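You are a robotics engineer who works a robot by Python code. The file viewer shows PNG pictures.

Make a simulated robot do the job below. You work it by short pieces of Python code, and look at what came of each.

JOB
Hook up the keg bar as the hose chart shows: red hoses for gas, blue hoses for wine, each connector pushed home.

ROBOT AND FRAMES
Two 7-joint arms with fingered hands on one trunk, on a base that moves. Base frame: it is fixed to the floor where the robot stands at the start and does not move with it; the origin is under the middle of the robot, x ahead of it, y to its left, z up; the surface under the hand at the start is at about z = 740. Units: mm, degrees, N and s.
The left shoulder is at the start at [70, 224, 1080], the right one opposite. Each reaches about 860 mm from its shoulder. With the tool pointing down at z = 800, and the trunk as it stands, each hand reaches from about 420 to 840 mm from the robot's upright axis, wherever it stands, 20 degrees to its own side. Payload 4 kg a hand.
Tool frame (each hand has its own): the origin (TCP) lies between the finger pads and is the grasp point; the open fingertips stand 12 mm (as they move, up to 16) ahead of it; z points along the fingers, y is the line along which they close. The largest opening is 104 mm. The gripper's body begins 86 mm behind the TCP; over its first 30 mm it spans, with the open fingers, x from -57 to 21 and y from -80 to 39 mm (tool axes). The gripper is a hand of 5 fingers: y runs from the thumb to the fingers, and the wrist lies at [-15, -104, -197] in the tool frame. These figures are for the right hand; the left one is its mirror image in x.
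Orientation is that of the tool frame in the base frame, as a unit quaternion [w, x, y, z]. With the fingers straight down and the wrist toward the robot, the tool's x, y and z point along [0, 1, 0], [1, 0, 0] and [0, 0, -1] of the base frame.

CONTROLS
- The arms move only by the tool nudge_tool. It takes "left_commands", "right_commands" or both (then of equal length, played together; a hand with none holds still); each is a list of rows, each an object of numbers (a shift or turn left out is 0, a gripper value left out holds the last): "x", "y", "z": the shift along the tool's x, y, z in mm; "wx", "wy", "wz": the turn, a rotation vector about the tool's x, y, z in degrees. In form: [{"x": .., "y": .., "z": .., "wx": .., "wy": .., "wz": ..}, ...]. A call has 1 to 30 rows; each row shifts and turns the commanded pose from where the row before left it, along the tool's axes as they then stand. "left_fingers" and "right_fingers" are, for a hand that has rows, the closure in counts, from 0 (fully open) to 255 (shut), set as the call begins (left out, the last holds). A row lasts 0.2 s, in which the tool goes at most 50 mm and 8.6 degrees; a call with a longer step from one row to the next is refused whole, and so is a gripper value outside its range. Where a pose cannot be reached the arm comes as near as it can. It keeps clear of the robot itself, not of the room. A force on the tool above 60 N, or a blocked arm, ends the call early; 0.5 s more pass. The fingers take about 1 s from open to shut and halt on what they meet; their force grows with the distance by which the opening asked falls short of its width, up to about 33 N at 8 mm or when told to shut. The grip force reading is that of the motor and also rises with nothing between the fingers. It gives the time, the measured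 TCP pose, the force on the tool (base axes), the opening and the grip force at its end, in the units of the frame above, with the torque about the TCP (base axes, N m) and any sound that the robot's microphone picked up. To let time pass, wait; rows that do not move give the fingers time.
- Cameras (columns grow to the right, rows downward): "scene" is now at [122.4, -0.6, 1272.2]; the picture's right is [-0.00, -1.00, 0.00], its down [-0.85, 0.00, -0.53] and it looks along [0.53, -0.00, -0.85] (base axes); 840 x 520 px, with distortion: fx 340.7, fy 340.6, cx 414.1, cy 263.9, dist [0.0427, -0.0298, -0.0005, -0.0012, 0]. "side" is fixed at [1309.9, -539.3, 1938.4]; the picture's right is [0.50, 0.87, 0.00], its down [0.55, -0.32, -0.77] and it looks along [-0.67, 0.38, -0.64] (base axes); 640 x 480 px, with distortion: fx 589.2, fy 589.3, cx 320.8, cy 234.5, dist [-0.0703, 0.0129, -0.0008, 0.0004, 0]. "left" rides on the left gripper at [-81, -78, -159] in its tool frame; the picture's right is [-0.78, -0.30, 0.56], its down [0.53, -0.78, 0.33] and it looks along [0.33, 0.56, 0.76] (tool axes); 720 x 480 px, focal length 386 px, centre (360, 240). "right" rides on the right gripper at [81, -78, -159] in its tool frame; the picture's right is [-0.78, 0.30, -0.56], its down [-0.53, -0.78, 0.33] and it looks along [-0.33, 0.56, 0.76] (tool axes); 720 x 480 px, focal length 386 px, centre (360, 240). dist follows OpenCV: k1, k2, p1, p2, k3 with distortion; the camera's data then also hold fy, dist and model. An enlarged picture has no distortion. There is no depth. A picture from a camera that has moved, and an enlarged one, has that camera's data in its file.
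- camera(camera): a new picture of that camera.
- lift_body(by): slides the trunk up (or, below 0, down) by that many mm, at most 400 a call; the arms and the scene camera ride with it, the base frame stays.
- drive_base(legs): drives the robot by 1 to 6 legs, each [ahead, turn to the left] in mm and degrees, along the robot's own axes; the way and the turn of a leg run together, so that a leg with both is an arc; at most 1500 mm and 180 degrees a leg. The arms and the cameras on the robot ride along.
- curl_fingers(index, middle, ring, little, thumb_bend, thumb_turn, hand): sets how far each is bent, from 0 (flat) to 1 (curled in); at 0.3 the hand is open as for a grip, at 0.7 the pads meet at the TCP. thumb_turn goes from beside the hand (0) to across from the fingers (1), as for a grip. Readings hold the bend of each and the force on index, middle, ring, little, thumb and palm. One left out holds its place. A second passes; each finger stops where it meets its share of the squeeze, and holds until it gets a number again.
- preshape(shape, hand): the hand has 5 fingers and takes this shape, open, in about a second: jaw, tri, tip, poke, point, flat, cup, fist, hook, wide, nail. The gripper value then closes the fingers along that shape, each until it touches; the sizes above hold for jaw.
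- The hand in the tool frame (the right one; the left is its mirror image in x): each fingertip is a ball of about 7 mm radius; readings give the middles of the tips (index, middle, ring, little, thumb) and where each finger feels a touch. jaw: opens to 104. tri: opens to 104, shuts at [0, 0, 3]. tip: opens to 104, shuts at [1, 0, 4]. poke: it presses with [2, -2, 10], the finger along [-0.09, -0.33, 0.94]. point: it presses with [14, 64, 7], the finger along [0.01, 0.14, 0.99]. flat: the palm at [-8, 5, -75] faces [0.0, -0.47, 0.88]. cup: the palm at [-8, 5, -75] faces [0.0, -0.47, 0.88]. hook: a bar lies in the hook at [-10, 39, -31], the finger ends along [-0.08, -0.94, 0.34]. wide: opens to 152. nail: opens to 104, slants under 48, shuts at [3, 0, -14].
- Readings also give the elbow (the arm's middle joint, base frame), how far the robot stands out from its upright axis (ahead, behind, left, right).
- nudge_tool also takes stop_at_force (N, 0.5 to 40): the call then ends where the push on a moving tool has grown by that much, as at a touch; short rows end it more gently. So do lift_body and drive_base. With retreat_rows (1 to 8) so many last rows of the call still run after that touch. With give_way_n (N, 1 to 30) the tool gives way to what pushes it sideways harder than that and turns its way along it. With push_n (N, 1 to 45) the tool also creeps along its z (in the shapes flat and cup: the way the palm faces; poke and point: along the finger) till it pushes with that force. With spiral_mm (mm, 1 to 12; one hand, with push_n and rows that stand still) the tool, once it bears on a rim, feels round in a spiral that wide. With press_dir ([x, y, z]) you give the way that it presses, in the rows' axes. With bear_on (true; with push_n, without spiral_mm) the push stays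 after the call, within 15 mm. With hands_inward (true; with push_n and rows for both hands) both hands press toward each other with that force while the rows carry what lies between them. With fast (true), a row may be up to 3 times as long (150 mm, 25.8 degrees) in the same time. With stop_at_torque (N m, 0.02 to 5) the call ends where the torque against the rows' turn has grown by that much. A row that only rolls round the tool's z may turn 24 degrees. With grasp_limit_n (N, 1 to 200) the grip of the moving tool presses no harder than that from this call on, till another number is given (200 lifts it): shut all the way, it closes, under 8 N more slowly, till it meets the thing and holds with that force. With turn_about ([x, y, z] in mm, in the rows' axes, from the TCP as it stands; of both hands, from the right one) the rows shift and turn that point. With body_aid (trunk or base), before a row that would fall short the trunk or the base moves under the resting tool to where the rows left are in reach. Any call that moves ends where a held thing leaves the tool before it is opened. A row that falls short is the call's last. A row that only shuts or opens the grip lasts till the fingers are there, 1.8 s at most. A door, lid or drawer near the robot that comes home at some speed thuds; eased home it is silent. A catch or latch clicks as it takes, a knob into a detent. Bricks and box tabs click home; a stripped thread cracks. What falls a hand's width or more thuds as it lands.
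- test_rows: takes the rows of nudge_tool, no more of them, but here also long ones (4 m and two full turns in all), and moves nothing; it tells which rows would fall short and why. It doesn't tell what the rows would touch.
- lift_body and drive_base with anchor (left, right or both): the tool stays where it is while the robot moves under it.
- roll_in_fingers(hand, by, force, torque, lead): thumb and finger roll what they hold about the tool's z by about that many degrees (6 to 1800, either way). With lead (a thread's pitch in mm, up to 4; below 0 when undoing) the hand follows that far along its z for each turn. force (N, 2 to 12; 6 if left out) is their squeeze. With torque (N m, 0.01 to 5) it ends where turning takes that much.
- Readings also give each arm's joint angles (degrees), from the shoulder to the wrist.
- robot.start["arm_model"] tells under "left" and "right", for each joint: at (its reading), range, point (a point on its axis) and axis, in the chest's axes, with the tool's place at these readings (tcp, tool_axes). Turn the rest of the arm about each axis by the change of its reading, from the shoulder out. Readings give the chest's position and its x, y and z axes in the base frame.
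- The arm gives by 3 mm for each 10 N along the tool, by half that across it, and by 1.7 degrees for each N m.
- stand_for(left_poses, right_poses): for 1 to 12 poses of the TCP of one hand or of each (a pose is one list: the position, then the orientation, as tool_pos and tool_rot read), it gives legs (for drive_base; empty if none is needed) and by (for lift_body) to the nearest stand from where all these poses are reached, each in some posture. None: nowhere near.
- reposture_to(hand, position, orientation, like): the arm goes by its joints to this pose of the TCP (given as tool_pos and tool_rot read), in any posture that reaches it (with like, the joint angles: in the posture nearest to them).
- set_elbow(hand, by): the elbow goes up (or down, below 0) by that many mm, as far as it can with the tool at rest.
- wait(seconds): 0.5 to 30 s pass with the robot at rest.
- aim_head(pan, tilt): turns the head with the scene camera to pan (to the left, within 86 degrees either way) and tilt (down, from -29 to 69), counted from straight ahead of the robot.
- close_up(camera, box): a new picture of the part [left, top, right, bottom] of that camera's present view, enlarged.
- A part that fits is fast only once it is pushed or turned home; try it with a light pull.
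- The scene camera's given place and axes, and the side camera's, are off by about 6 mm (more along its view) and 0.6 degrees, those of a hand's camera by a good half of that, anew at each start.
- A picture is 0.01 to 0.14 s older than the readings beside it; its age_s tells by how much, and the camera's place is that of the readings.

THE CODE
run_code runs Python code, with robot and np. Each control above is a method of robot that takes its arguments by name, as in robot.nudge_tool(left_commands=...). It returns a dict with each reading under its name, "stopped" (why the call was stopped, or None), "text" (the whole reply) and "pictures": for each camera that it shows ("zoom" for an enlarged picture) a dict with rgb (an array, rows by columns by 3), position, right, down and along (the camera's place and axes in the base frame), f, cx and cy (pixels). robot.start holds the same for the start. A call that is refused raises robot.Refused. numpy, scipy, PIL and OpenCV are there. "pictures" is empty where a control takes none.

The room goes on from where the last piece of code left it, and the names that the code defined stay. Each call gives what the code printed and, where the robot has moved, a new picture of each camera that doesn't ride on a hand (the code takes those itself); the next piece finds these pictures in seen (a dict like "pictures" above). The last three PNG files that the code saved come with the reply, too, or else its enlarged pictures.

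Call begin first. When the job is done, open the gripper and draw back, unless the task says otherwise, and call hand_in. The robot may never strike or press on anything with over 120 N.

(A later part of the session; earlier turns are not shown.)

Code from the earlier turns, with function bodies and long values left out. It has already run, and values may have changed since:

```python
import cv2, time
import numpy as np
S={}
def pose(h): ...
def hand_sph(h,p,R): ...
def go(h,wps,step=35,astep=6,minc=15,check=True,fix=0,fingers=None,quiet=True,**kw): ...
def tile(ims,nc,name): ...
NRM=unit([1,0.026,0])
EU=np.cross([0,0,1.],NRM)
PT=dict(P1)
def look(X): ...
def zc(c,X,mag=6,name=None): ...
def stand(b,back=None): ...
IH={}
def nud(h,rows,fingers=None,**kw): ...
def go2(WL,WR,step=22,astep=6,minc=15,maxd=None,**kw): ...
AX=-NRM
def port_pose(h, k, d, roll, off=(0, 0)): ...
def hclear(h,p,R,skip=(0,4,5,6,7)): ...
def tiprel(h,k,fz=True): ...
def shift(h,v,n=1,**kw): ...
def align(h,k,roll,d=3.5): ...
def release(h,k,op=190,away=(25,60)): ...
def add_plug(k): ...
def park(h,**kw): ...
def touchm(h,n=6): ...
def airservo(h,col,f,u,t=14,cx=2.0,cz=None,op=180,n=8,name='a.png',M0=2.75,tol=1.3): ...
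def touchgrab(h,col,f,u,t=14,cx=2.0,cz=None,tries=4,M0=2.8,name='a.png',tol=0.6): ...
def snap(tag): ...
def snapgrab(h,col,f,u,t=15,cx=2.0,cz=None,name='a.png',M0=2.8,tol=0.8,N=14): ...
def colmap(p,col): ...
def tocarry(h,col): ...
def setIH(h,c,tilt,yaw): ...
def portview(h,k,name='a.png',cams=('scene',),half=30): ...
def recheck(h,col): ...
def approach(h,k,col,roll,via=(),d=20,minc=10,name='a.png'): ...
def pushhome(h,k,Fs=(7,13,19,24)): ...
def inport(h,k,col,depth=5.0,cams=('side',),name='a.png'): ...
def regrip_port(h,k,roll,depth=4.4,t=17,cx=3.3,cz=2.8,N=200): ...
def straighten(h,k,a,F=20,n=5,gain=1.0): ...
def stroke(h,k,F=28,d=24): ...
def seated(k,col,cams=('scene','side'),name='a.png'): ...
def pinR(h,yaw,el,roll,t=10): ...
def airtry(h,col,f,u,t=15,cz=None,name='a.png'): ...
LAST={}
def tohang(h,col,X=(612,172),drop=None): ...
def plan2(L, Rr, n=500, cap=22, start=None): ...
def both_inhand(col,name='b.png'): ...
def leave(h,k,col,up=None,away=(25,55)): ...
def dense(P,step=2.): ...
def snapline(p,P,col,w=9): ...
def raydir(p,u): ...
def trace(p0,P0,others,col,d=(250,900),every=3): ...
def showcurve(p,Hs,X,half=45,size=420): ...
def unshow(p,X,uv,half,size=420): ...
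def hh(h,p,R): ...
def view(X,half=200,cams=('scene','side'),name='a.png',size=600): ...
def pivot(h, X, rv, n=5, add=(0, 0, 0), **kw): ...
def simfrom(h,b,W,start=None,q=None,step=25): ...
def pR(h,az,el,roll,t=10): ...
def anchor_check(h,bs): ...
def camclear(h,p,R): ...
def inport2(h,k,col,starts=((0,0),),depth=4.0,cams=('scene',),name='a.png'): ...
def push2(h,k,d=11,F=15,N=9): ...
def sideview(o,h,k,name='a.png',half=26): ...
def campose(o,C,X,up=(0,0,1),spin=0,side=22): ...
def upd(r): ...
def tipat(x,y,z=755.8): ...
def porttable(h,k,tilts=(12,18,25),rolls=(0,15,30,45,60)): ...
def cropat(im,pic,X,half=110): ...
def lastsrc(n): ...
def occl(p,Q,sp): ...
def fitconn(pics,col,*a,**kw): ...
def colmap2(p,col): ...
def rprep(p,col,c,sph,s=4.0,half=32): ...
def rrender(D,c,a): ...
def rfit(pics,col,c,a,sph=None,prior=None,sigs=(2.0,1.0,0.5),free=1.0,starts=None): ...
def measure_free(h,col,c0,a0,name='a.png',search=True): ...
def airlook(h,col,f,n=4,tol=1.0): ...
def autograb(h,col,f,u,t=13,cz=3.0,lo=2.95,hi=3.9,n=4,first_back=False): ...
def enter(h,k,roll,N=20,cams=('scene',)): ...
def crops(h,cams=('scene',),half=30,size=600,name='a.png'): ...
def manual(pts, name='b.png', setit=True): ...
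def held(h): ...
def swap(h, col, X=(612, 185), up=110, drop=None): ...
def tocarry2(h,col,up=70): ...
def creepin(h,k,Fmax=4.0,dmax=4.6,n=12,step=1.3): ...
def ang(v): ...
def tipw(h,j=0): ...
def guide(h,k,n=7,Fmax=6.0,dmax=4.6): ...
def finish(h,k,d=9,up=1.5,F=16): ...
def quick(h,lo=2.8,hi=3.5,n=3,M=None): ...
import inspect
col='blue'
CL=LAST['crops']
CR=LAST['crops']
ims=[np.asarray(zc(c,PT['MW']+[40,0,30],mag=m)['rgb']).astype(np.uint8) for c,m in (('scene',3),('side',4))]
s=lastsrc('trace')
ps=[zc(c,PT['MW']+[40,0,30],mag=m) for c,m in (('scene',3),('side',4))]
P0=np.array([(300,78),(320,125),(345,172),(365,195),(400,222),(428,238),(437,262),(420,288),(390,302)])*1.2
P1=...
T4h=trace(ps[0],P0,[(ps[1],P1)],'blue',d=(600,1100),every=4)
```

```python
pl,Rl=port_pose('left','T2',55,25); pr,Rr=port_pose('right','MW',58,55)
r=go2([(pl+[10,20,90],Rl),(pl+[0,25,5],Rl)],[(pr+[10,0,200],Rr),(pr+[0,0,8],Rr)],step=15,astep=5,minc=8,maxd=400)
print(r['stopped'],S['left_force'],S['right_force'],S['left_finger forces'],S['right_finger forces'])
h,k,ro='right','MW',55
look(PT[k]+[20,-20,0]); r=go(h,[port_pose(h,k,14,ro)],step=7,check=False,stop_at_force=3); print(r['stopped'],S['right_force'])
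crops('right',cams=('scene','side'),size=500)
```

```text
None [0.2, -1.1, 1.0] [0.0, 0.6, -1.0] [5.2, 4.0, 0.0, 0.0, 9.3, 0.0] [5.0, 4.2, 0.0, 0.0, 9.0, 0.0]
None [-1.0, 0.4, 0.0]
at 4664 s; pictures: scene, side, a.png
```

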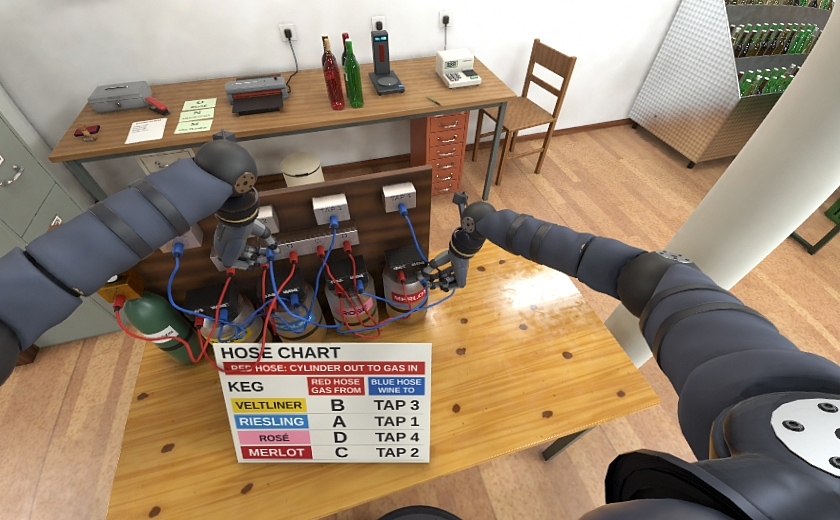

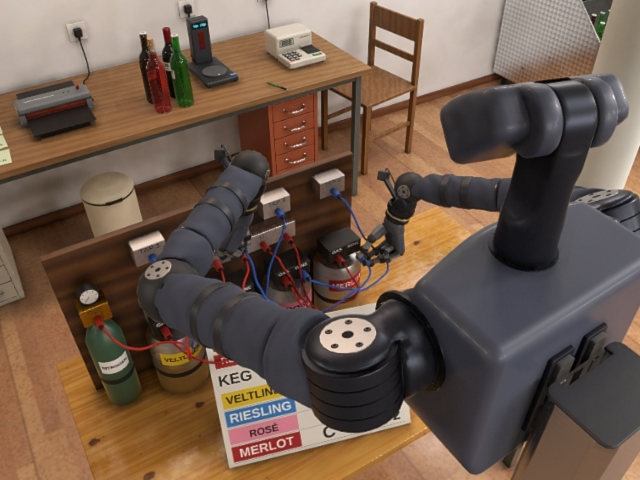

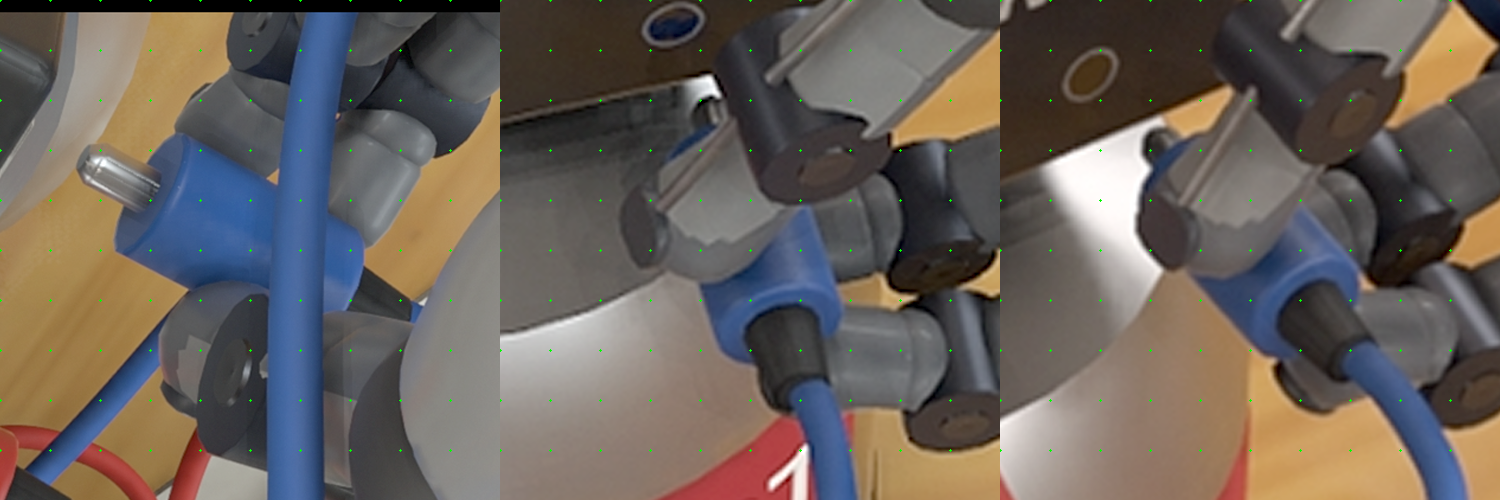

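```python
manual([(0,21.95,86,163),(0,13.25,150,193),(0,-13.25,329,288),(1,21.95,704,106),(1,-13.25,777,320),(2,21.95,1153,138),(2,-13.25,1308,308)])
ok=align(h,k,ro,d=4); print(ok)
portview(h,k,name='c.png',cams=('scene','side'),half=24)
```

```text
right c [ 2.47 -0.66  3.24] tilt 5.5 yaw -0.6 tip [24.32 -0.89  5.35] res px [-1. -4. -1. -0.  4.  4.  0. -3.  2.  6. -4. -1. -1. -1.]
aligned [4.6  1.29 0.53]
aligned [ 3.5  -1.   -0.12]
True
at 4666 s; pictures: scene, side, b.png, c.png
```

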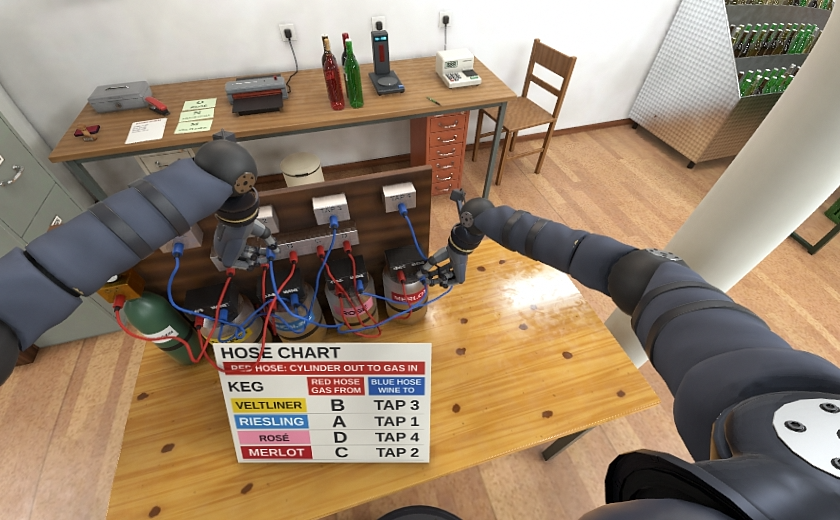

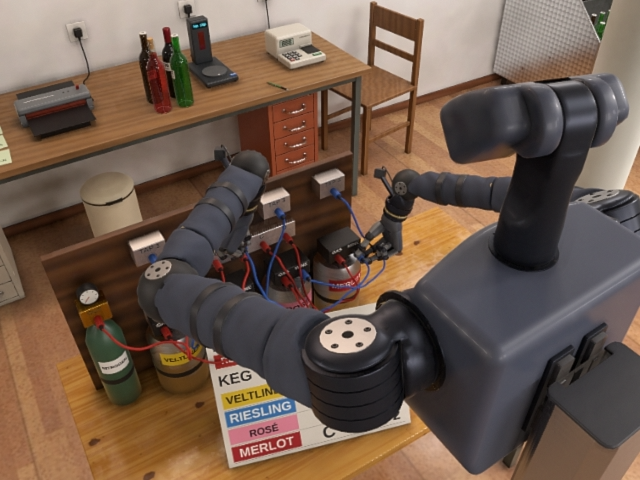

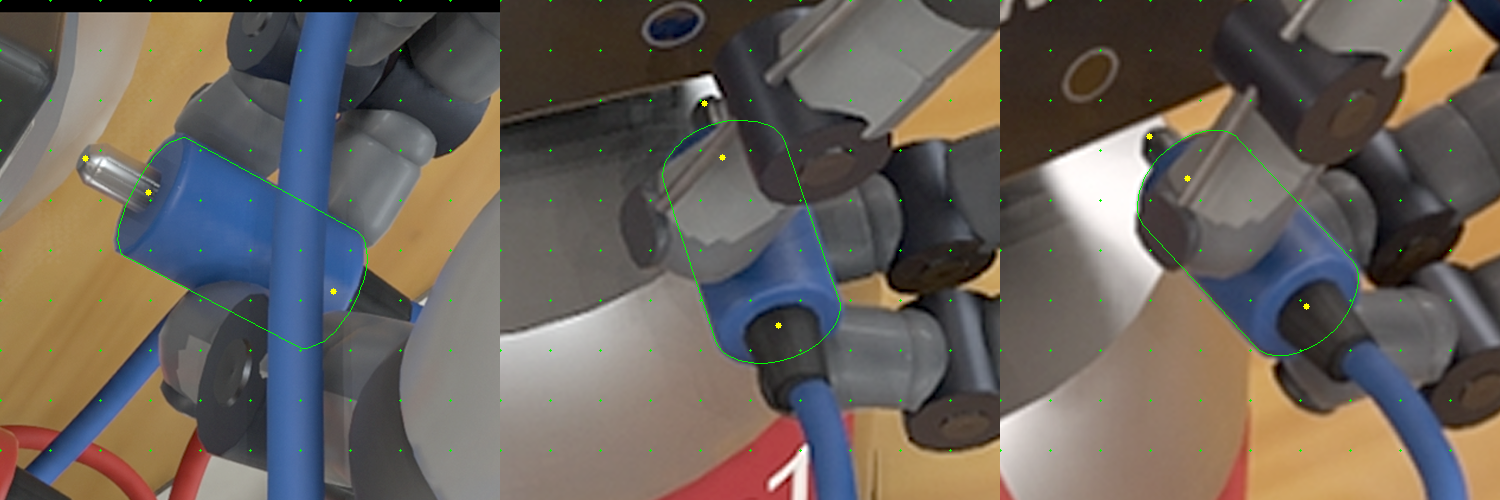

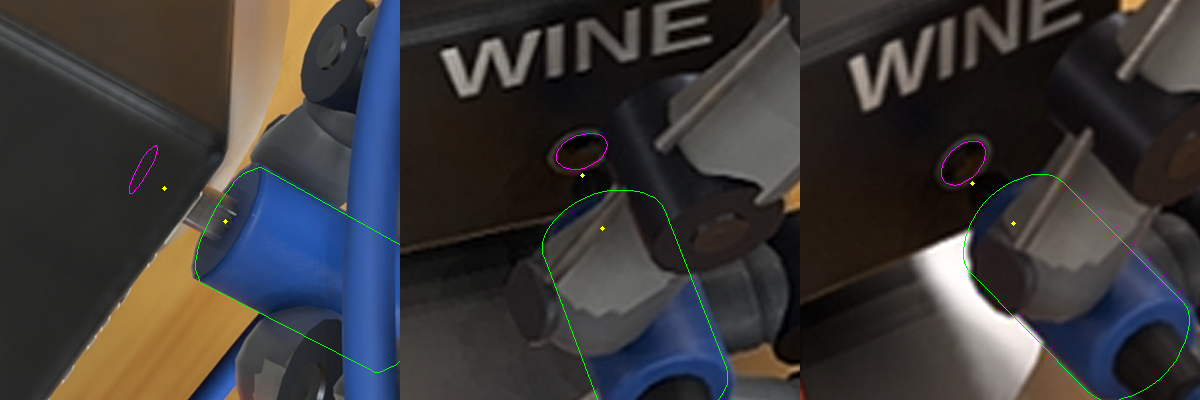

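```python
nud(h,[{}],255,grasp_limit_n=13)
e=creepin(h,k,Fmax=2.5)
e=guide(h,k)
portview(h,k,name='c.png',cams=('scene','side'),half=24)
```

```text
[ 3.3 -1.   0. ] [-0.2 -0.4  0.4] [6.8, 5.8, 12.5]
   [ 1.8 -0.2 -0.5] [-0.9  0.2 -0.2] [7.5, 6.0, 13.2]
   [ 1.5  0.5 -0.3] [ 0.9  0.3 -0.3] [7.4, 6.0, 13.3]
   [ 1.3 -0.6  0.5] [ 0.4 -1.8 -1.2] [6.7, 5.8, 12.4]
   [ 0.6 -0.4 -0.8] [ 1.1 -2.3 -0.4] [6.0, 6.2, 12.8]
   [-0.7  0.7  1. ] [ 1.2 -2.2 -0.8] [6.1, 6.2, 12.6]
   [-0.8  0.3  0.8] [ 1.1 -0.8 -1.3] [6.4, 6.3, 12.8]
   [-0.6  0.7  0.3] [ 2.9 -0.5 -0.9] [6.3, 6.4, 12.9]
   [-0.6  0.7  0.3] [ 2.9 -0.5 -0.9] [6.3, 6.4, 12.9]
   [-1.9 -0.3 -1.6] [ 2.8 -0.8 -0.1] [5.9, 6.8, 13.3]
   [-3.   0.5 -0.3] [ 4.3 -0.6 -0.2] [5.6, 7.0, 13.4]
   [-3.4  0.5 -1.3] [ 4.8 -0.8 -0.4] [5.8, 7.0, 13.2]
   [-4.8  0.2 -2.1] [ 6.3 -0.3 -0.8] [6.0, 7.0, 13.1]
at 4678 s; pictures: scene, side, c.png
```

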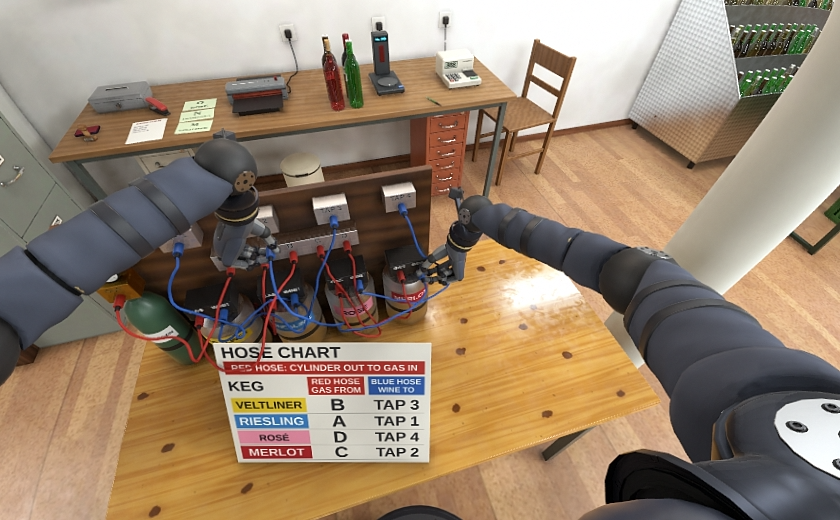

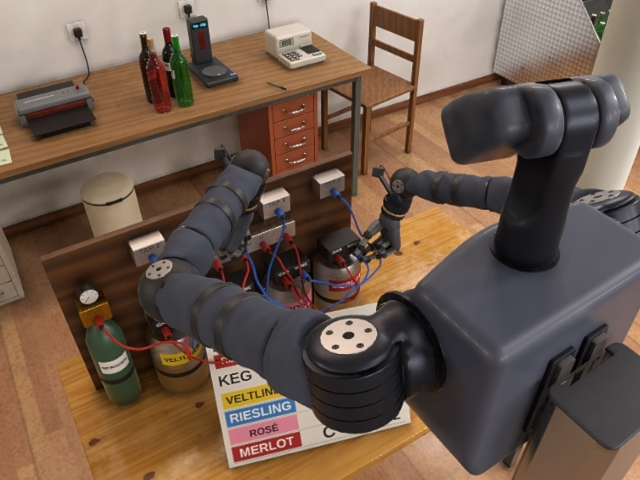

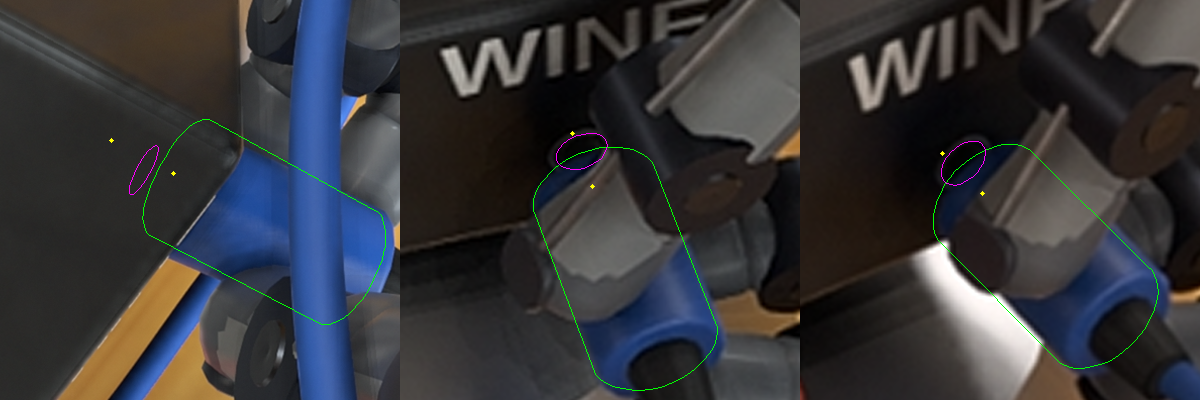

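```python
nud(h,[{}]*2,255,grasp_limit_n=20)
r=shift(h,AX*8+np.array([0,0,1.2]),n=3,stop_at_force=13); print(r['stopped'],r.get('heard'),tiprel(h,k),S[h+'_force'],S[h+'_finger forces'])
if not r.get('heard') and held(h) and np.array(S[h+'_force'])@NRM<17:
    r=shift(h,AX*3+np.array([0,0,0.3]),n=2); print(r['stopped'],r.get('heard'),tiprel(h,k)[0],S[h+'_force'],S[h+'_finger forces'])
portview(h,k,name='c.png',cams=('scene','side'),half=24)
```

```text
None None (array([-7.4 ,  1.13, -1.48]), array([-0.43, -0.32])) [13.8, 0.5, -0.8] [8.0, 10.6, 0.0, 0.1, 19.5, 0.0]
None None [-9.54  1.53 -2.32] [14.9, 1.4, -1.5] [8.7, 10.6, 0.1, 0.1, 19.8, 0.1]
at 4680 s; pictures: scene, side, c.png
```

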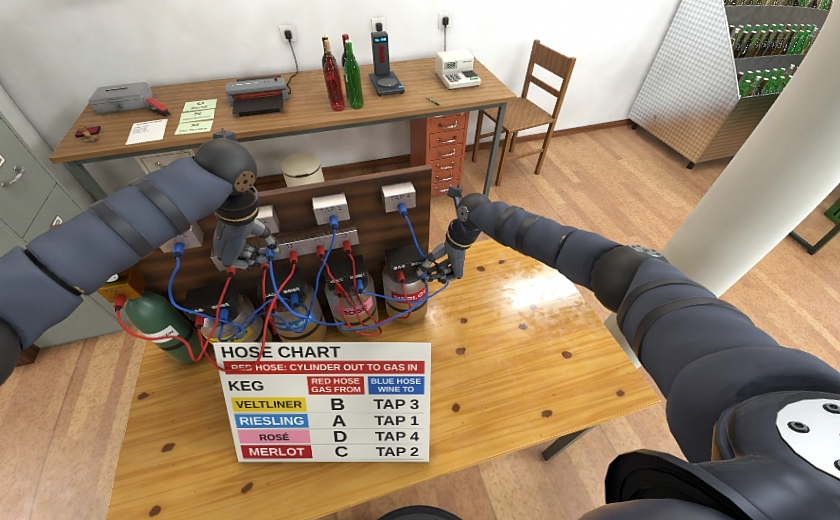

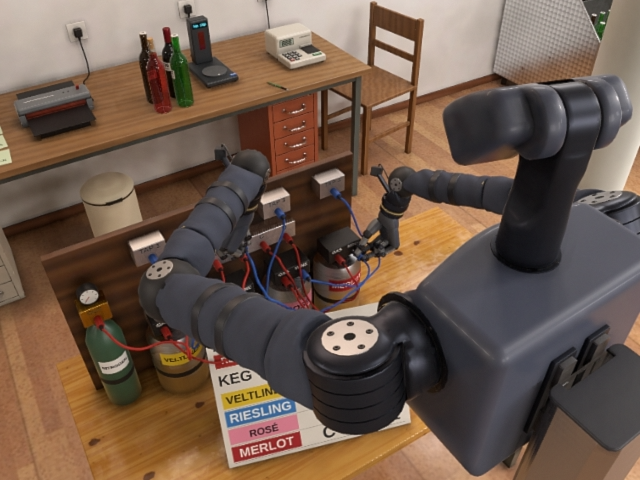

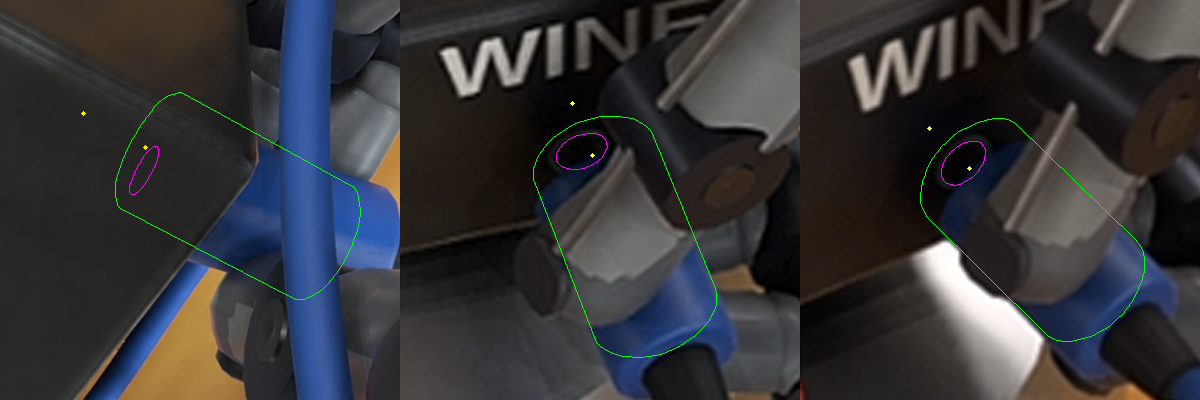

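```python
r=shift(h,NRM*6-EU*0.8,n=3); print(S[h+'_force'],tiprel(h,k)[0])
nud(h,[{}]*4,196); print(S[h+'_force'],S[h+'_finger forces'])
shift(h,NRM*5,n=2); print(S[h+'_force'],S[h+'_finger forces'])
p,R=pose(h); IH[h]=(R.T@(PT[k]+NRM*(21.95-4)-p),R.T@AX)
crops('right',cams=('scene','side'),size=500)
```

```text
[8.8, 0.8, -1.9] [-8.44  1.41 -2.78]
[0.4, -0.1, -0.6] [0.0, 0.0, 0.0, 0.0, 0.0, 0.0]
[-0.3, 0.5, -0.8] [0.1, 0.1, 0.1, 0.1, 0.0, 0.0]
at 4685 s; pictures: scene, side, a.png
```

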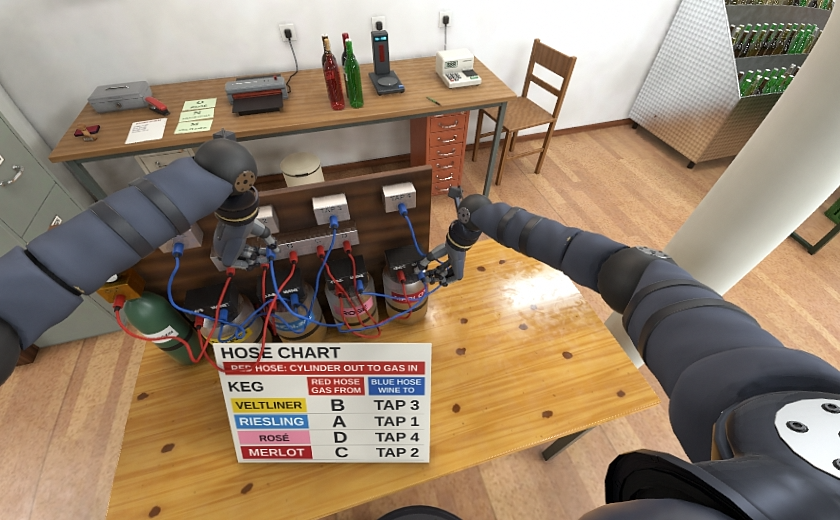

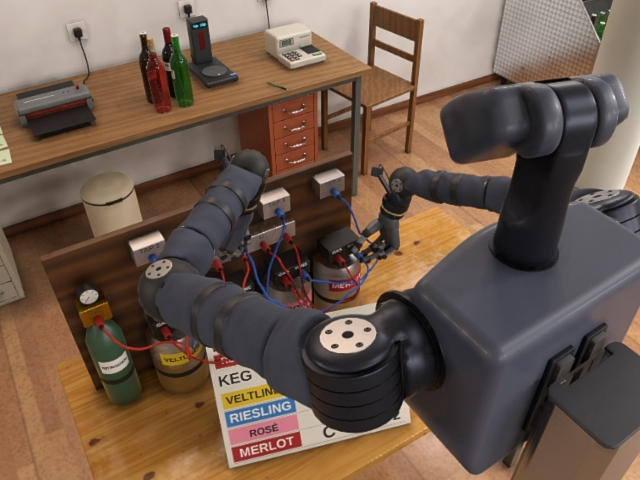

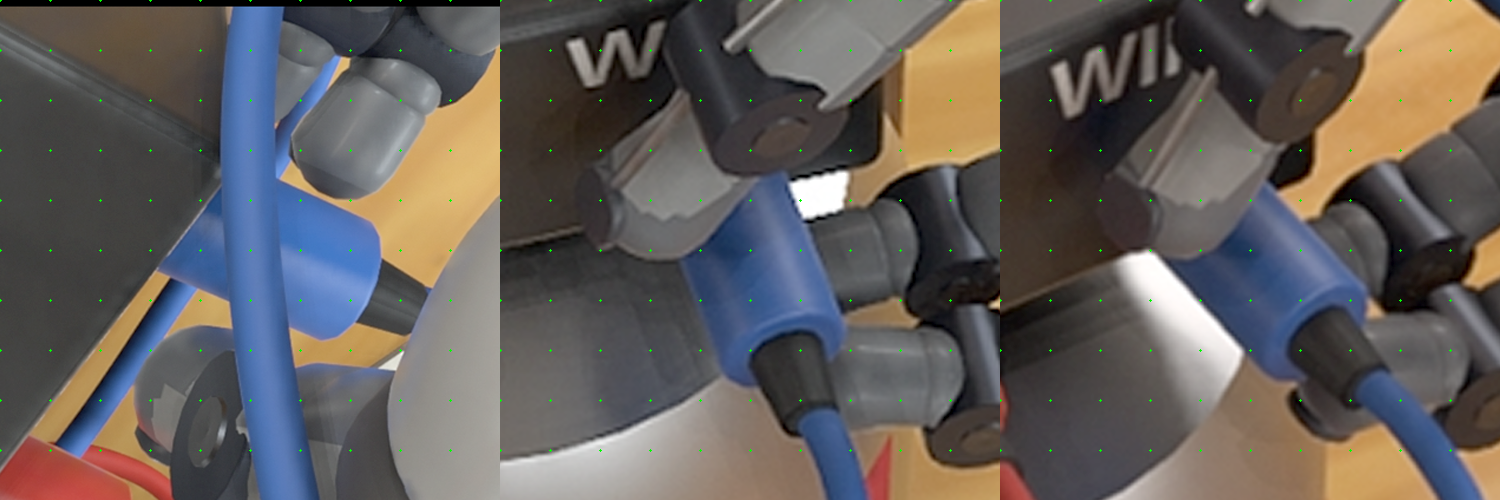

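```python
manual([(0,-13.25,350,281),(1,-13.25,783,347),(2,-13.25,1316,333)])
e,an=tiprel(h,k); print(e,an); p,R=pose(h); print('centre rel',((p+R@IH[h][0])-PT[k])@np.array([NRM,EU,[0,0,1]]).T, IH[h], 'rear',((p+R@(IH[h][0]-IH[h][1]*13.25))-PT[k])@np.array([NRM,EU,[0,0,1]]).T)
```

```text
right c [-0.27  0.87  3.62] tilt 4.7 yaw -1.7 tip [21.6   0.22  5.42] res px [-6.  2.  4.  4.  2. -2.]
[-3.64  0.71 -1.83] [-0.26  1.18]
centre rel [18.42  0.8  -2.33] (array([-0.27,  0.87,  3.62]), array([ 1.  , -0.03,  0.08])) rear [31.67  0.86 -2.61]
at 4685 s; pictures: b.png
```

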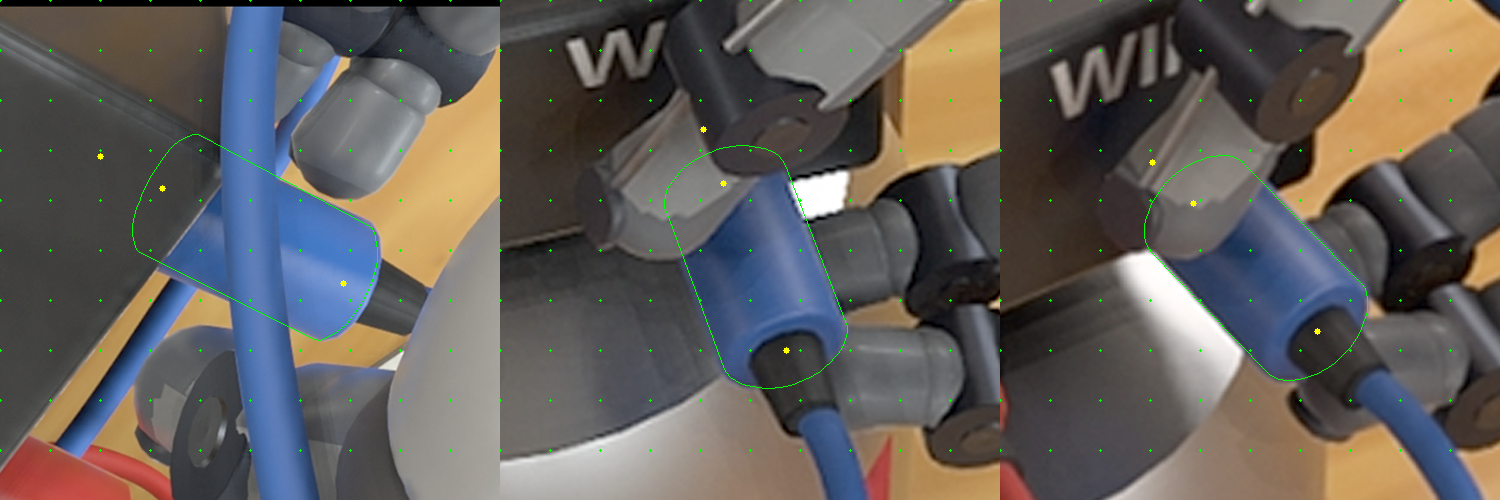

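```python
shift(h,NRM*5+np.array([0,0,0.5]),n=2)
print(regrip_port(h,k,ro,depth=3.8,t=18,cx=9.5,cz=4.7)); print(S[h+'_force'],S[h+'_finger forces'],touchm('left',1))
portview(h,k,name='c.png',cams=('scene','side'),half=30)
```

```text
regrip err [-0.3 -0.2  0.6]
True
   touch z [4.1 4.  3.5] M 3.87 dz [0.7 0.7 0.7] dx [ 0.  -0.8  0.6] x [-8.8  8.4  0.5] y [ 5.7  6.5 -8.9] gap 9.7 F [4.9, 4.0, 8.7]
[0.3, -0.5, -0.5] [0.1, 0.0, 0.0, 0.0, 0.0, 0.0] 3.8666666666666667
at 4688 s; pictures: scene, side, c.png
```

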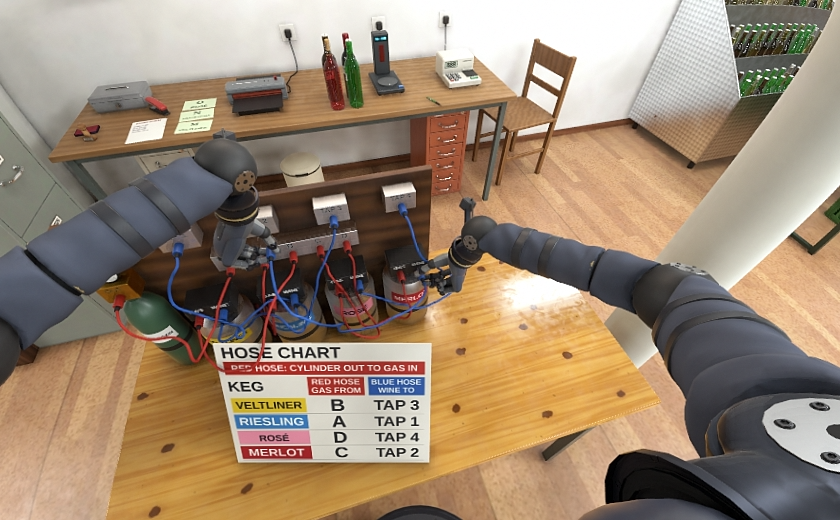

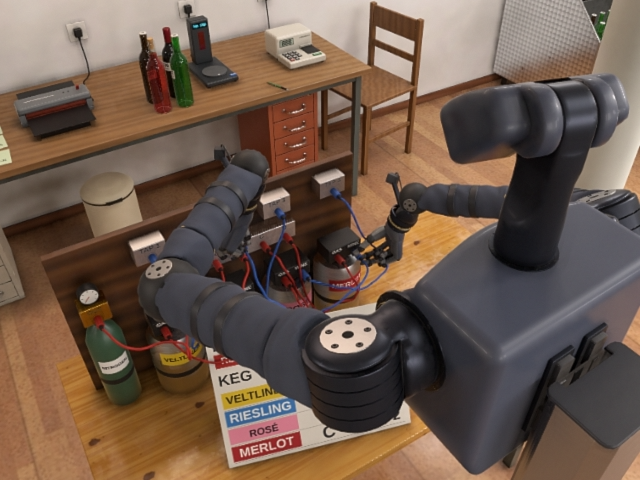

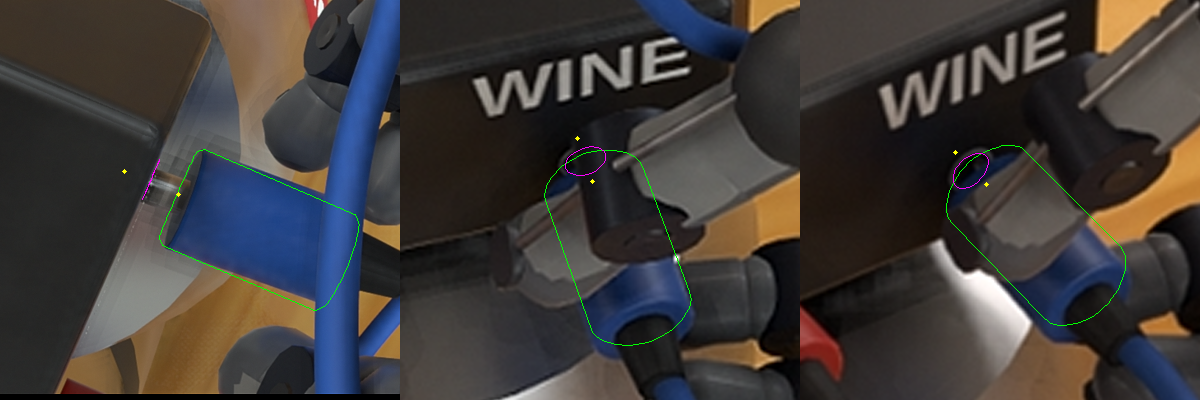

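```python
ok=finish(h,k,d=9,up=1.5); print(ok)
portview(h,k,name='c.png',cams=('scene','side'),half=30)
```

```text
touch z [5.  3.8 2.3] M 3.70 dz [-0.1  0.  -0.5] dx [ 0.8  4.  -0.2] x [ 9.8 -5.6 -0.3] y [ 7.2  6.3 -7.7] gap 6.8 F [6.8, 4.7, 9.2]
start [-3.2   0.43  0.16]
   None [-5.6  0.3 -1. ] [14.3  2.7 -0.8] [7.0, 10.5, 9.5]
   None [-5.7  0.2 -1. ] [13.7  1.9 -0.7] [7.3, 10.4, 9.5]
   None [-6.   0.8 -0.3] [13.8  2.7 -0.1] [7.8, 11.0, 9.2]
   None [-6.1  0.3 -0.2] [14.7  2.7 -1.9] [8.2, 11.5, 9.2]
   None [-6.4  1.  -0.6] [16.   3.8 -1.4] [8.1, 12.3, 9.1]
False
at 4693 s; pictures: scene, side, c.png
```

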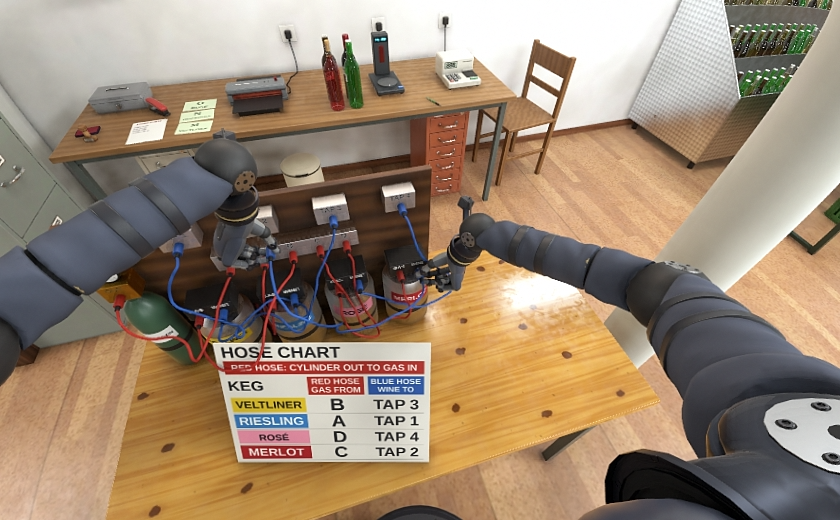

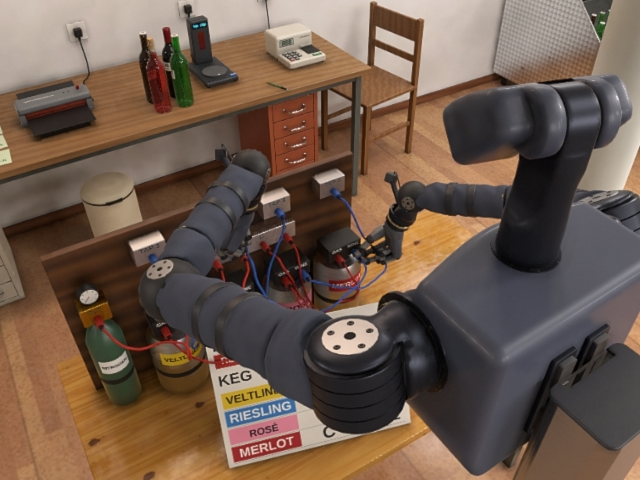

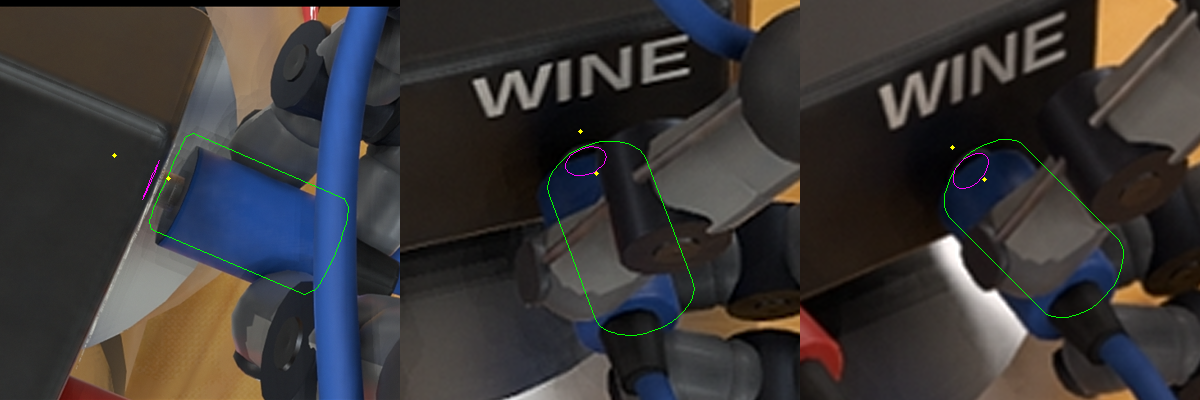

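```python
for i in range(3):
    r=shift(h,EU*1.3+np.array([0,0,0.5])+AX*0.5,n=1); print(r.get('heard'),tiprel(h,k)[0],S[h+'_force'],S[h+'_finger forces'])
    if r.get('heard') or not held(h): break
portview(h,k,name='c.png',cams=('scene','side'),half=30)
```

```text
None [-7.55  0.21 -0.52] [16.0, 2.8, -1.9] [7.8, 12.4, 0.0, 0.1, 9.3, 0.0]
   [heard] snap
snap [-9.76  1.36  0.46] [11.1, 1.6, -0.7] [7.0, 10.8, 0.1, 0.1, 9.6, 0.1]
at 4695 s; pictures: scene, side, c.png
```

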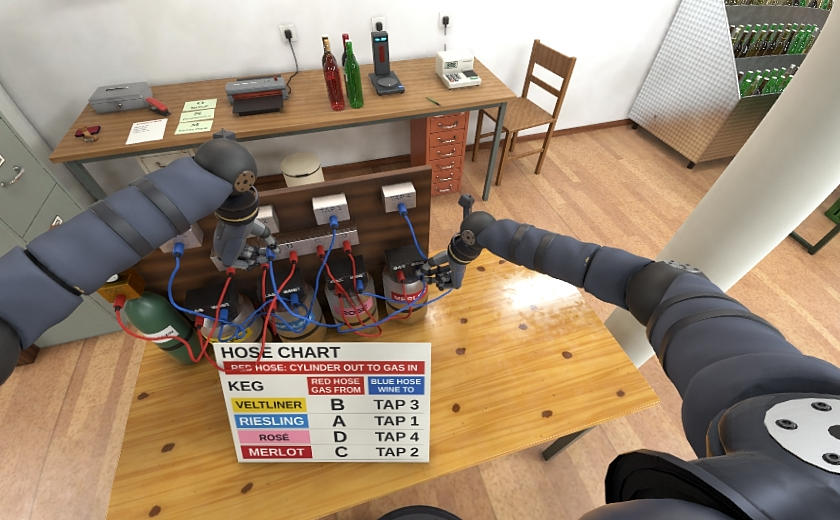

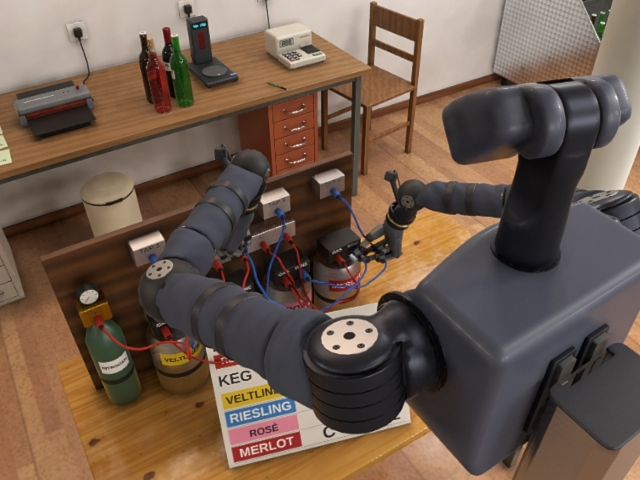

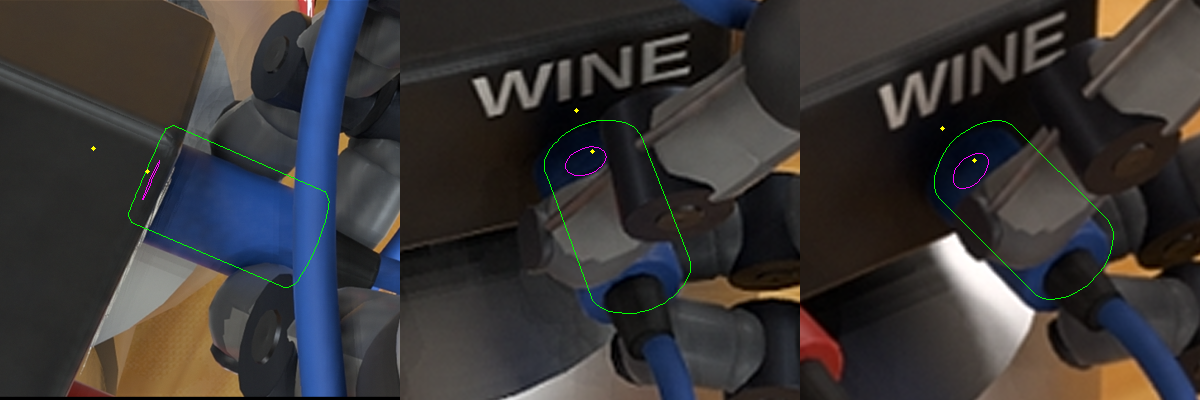

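```python
r=shift(h,AX*1.5+EU*0.6,n=1); print(r.get('heard'),tiprel(h,k)[0],S[h+'_force'])
ok=release(h,k,away=(22,45)); print(ok)
if ok:
    p,R=pose(h); r=go(h,[(p+[40,0,5],R),(p+[55,10,110],R)],step=10,minc=6,stop_at_force=3); print(r['stopped'],S[h+'_force'])
print(touchm('left',1))
```

```text
None [-9.95  1.65  0.4 ] [14.2, 0.8, -0.9]
pull ['stops so far: 1'] [-1.8, 1.6, -4.1] [-8.36  0.62  4.71]
out ['stops so far: 1']
True
None [-0.1, -0.7, -0.6]
   touch z [4.5 3.8 3.1] M 3.80 dz [1.1 0.5 0. ] dx [-0.1  1.4  0.2] x [-8.9  8.9 -0.5] y [ 5.6  6.9 -8.7] gap 10.4 F [5.2, 4.3, 9.7]
3.8000000000000003
at 4710 s; pictures: scene, side
```

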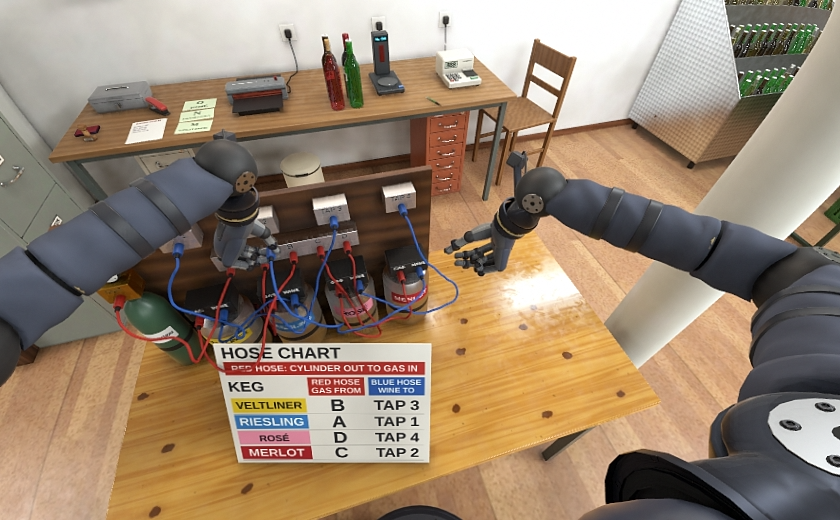

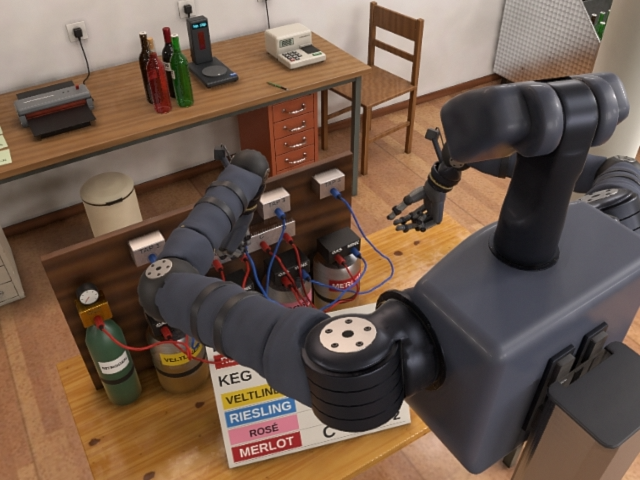

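```python
seated('MW',col,name='c.png'); add_plug('MW'); go('right',[park('right')],minc=10)
h,k,ro='left','T2',25
look(PT[k]+[20,0,0]); r=go(h,[port_pose(h,k,14,ro)],step=8,check=False,stop_at_force=3); print(r['stopped'],S['left_force'],S['left_finger forces'])
crops('left',cams=('scene','side'),size=500)
```

```text
MW seated: out 12.3 right -0.4 up 0.5 [77, 76]
None [-0.9, -0.1, -0.9] [5.1, 4.3, 0.1, 0.1, 9.3, 0.1]
at 4716 s; pictures: scene, side, c.png, a.png
```

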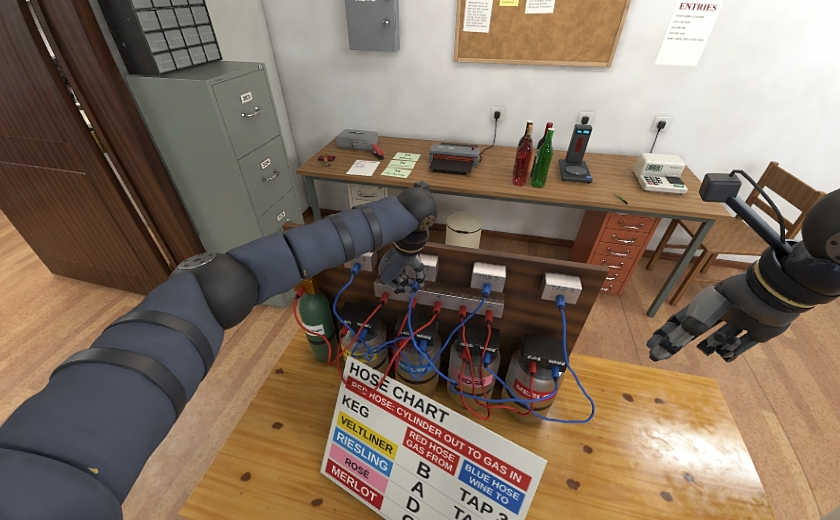

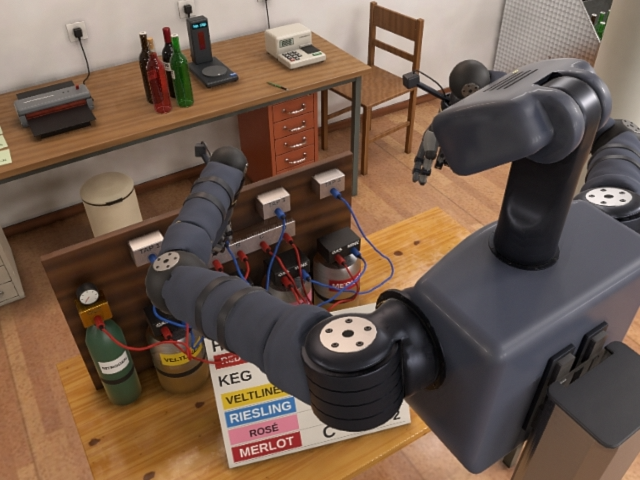

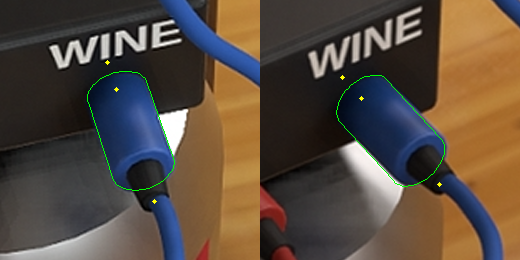

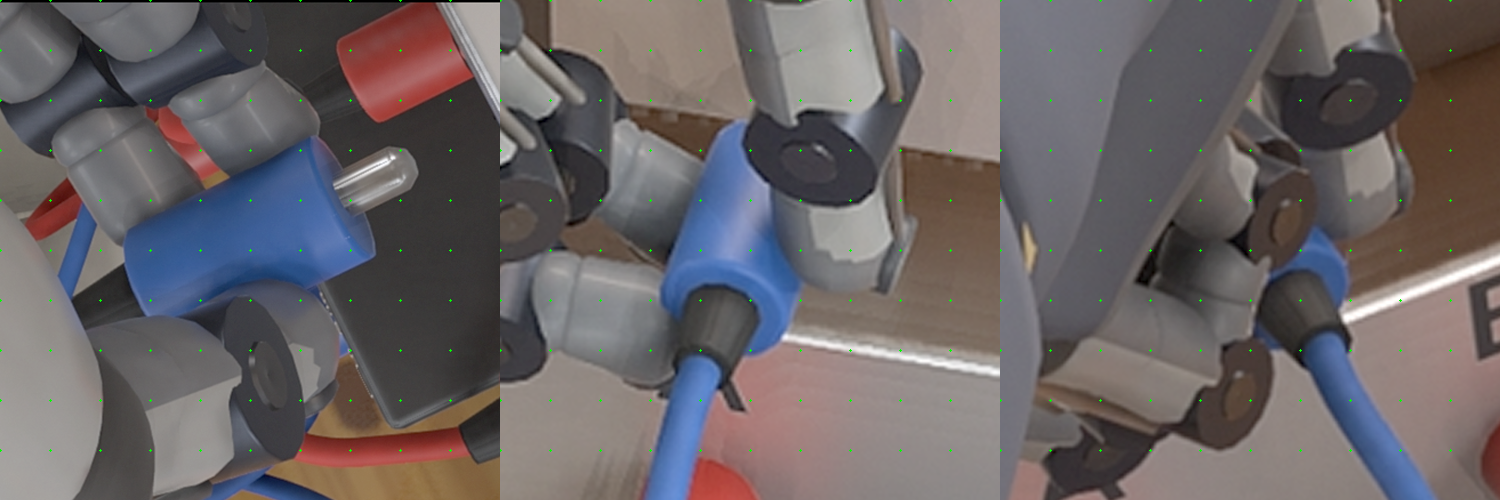

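```python
manual([(0,21.95,408,165),(0,13.25,345,196),(0,-13.25,158,290),(1,-13.25,728,303),(1,13.25,773,158),(2,-13.25,1293,290)])
ok=align(h,k,ro,d=5); print(ok)
portview(h,k,name='c.png',cams=('scene',),half=24)
```

```text
left c [-2.25 -1.95  2.58] tilt 9.8 yaw 0.7 tip [-23.88  -1.69   6.31] res px [ 4. -3.  2.  1. -3.  8. -3.  1. -1. -2. -2.  2.]
aligned [4.2  0.69 0.67]
aligned [4.4  0.61 1.02]
True
at 4717 s; pictures: scene, side, b.png, c.png
```

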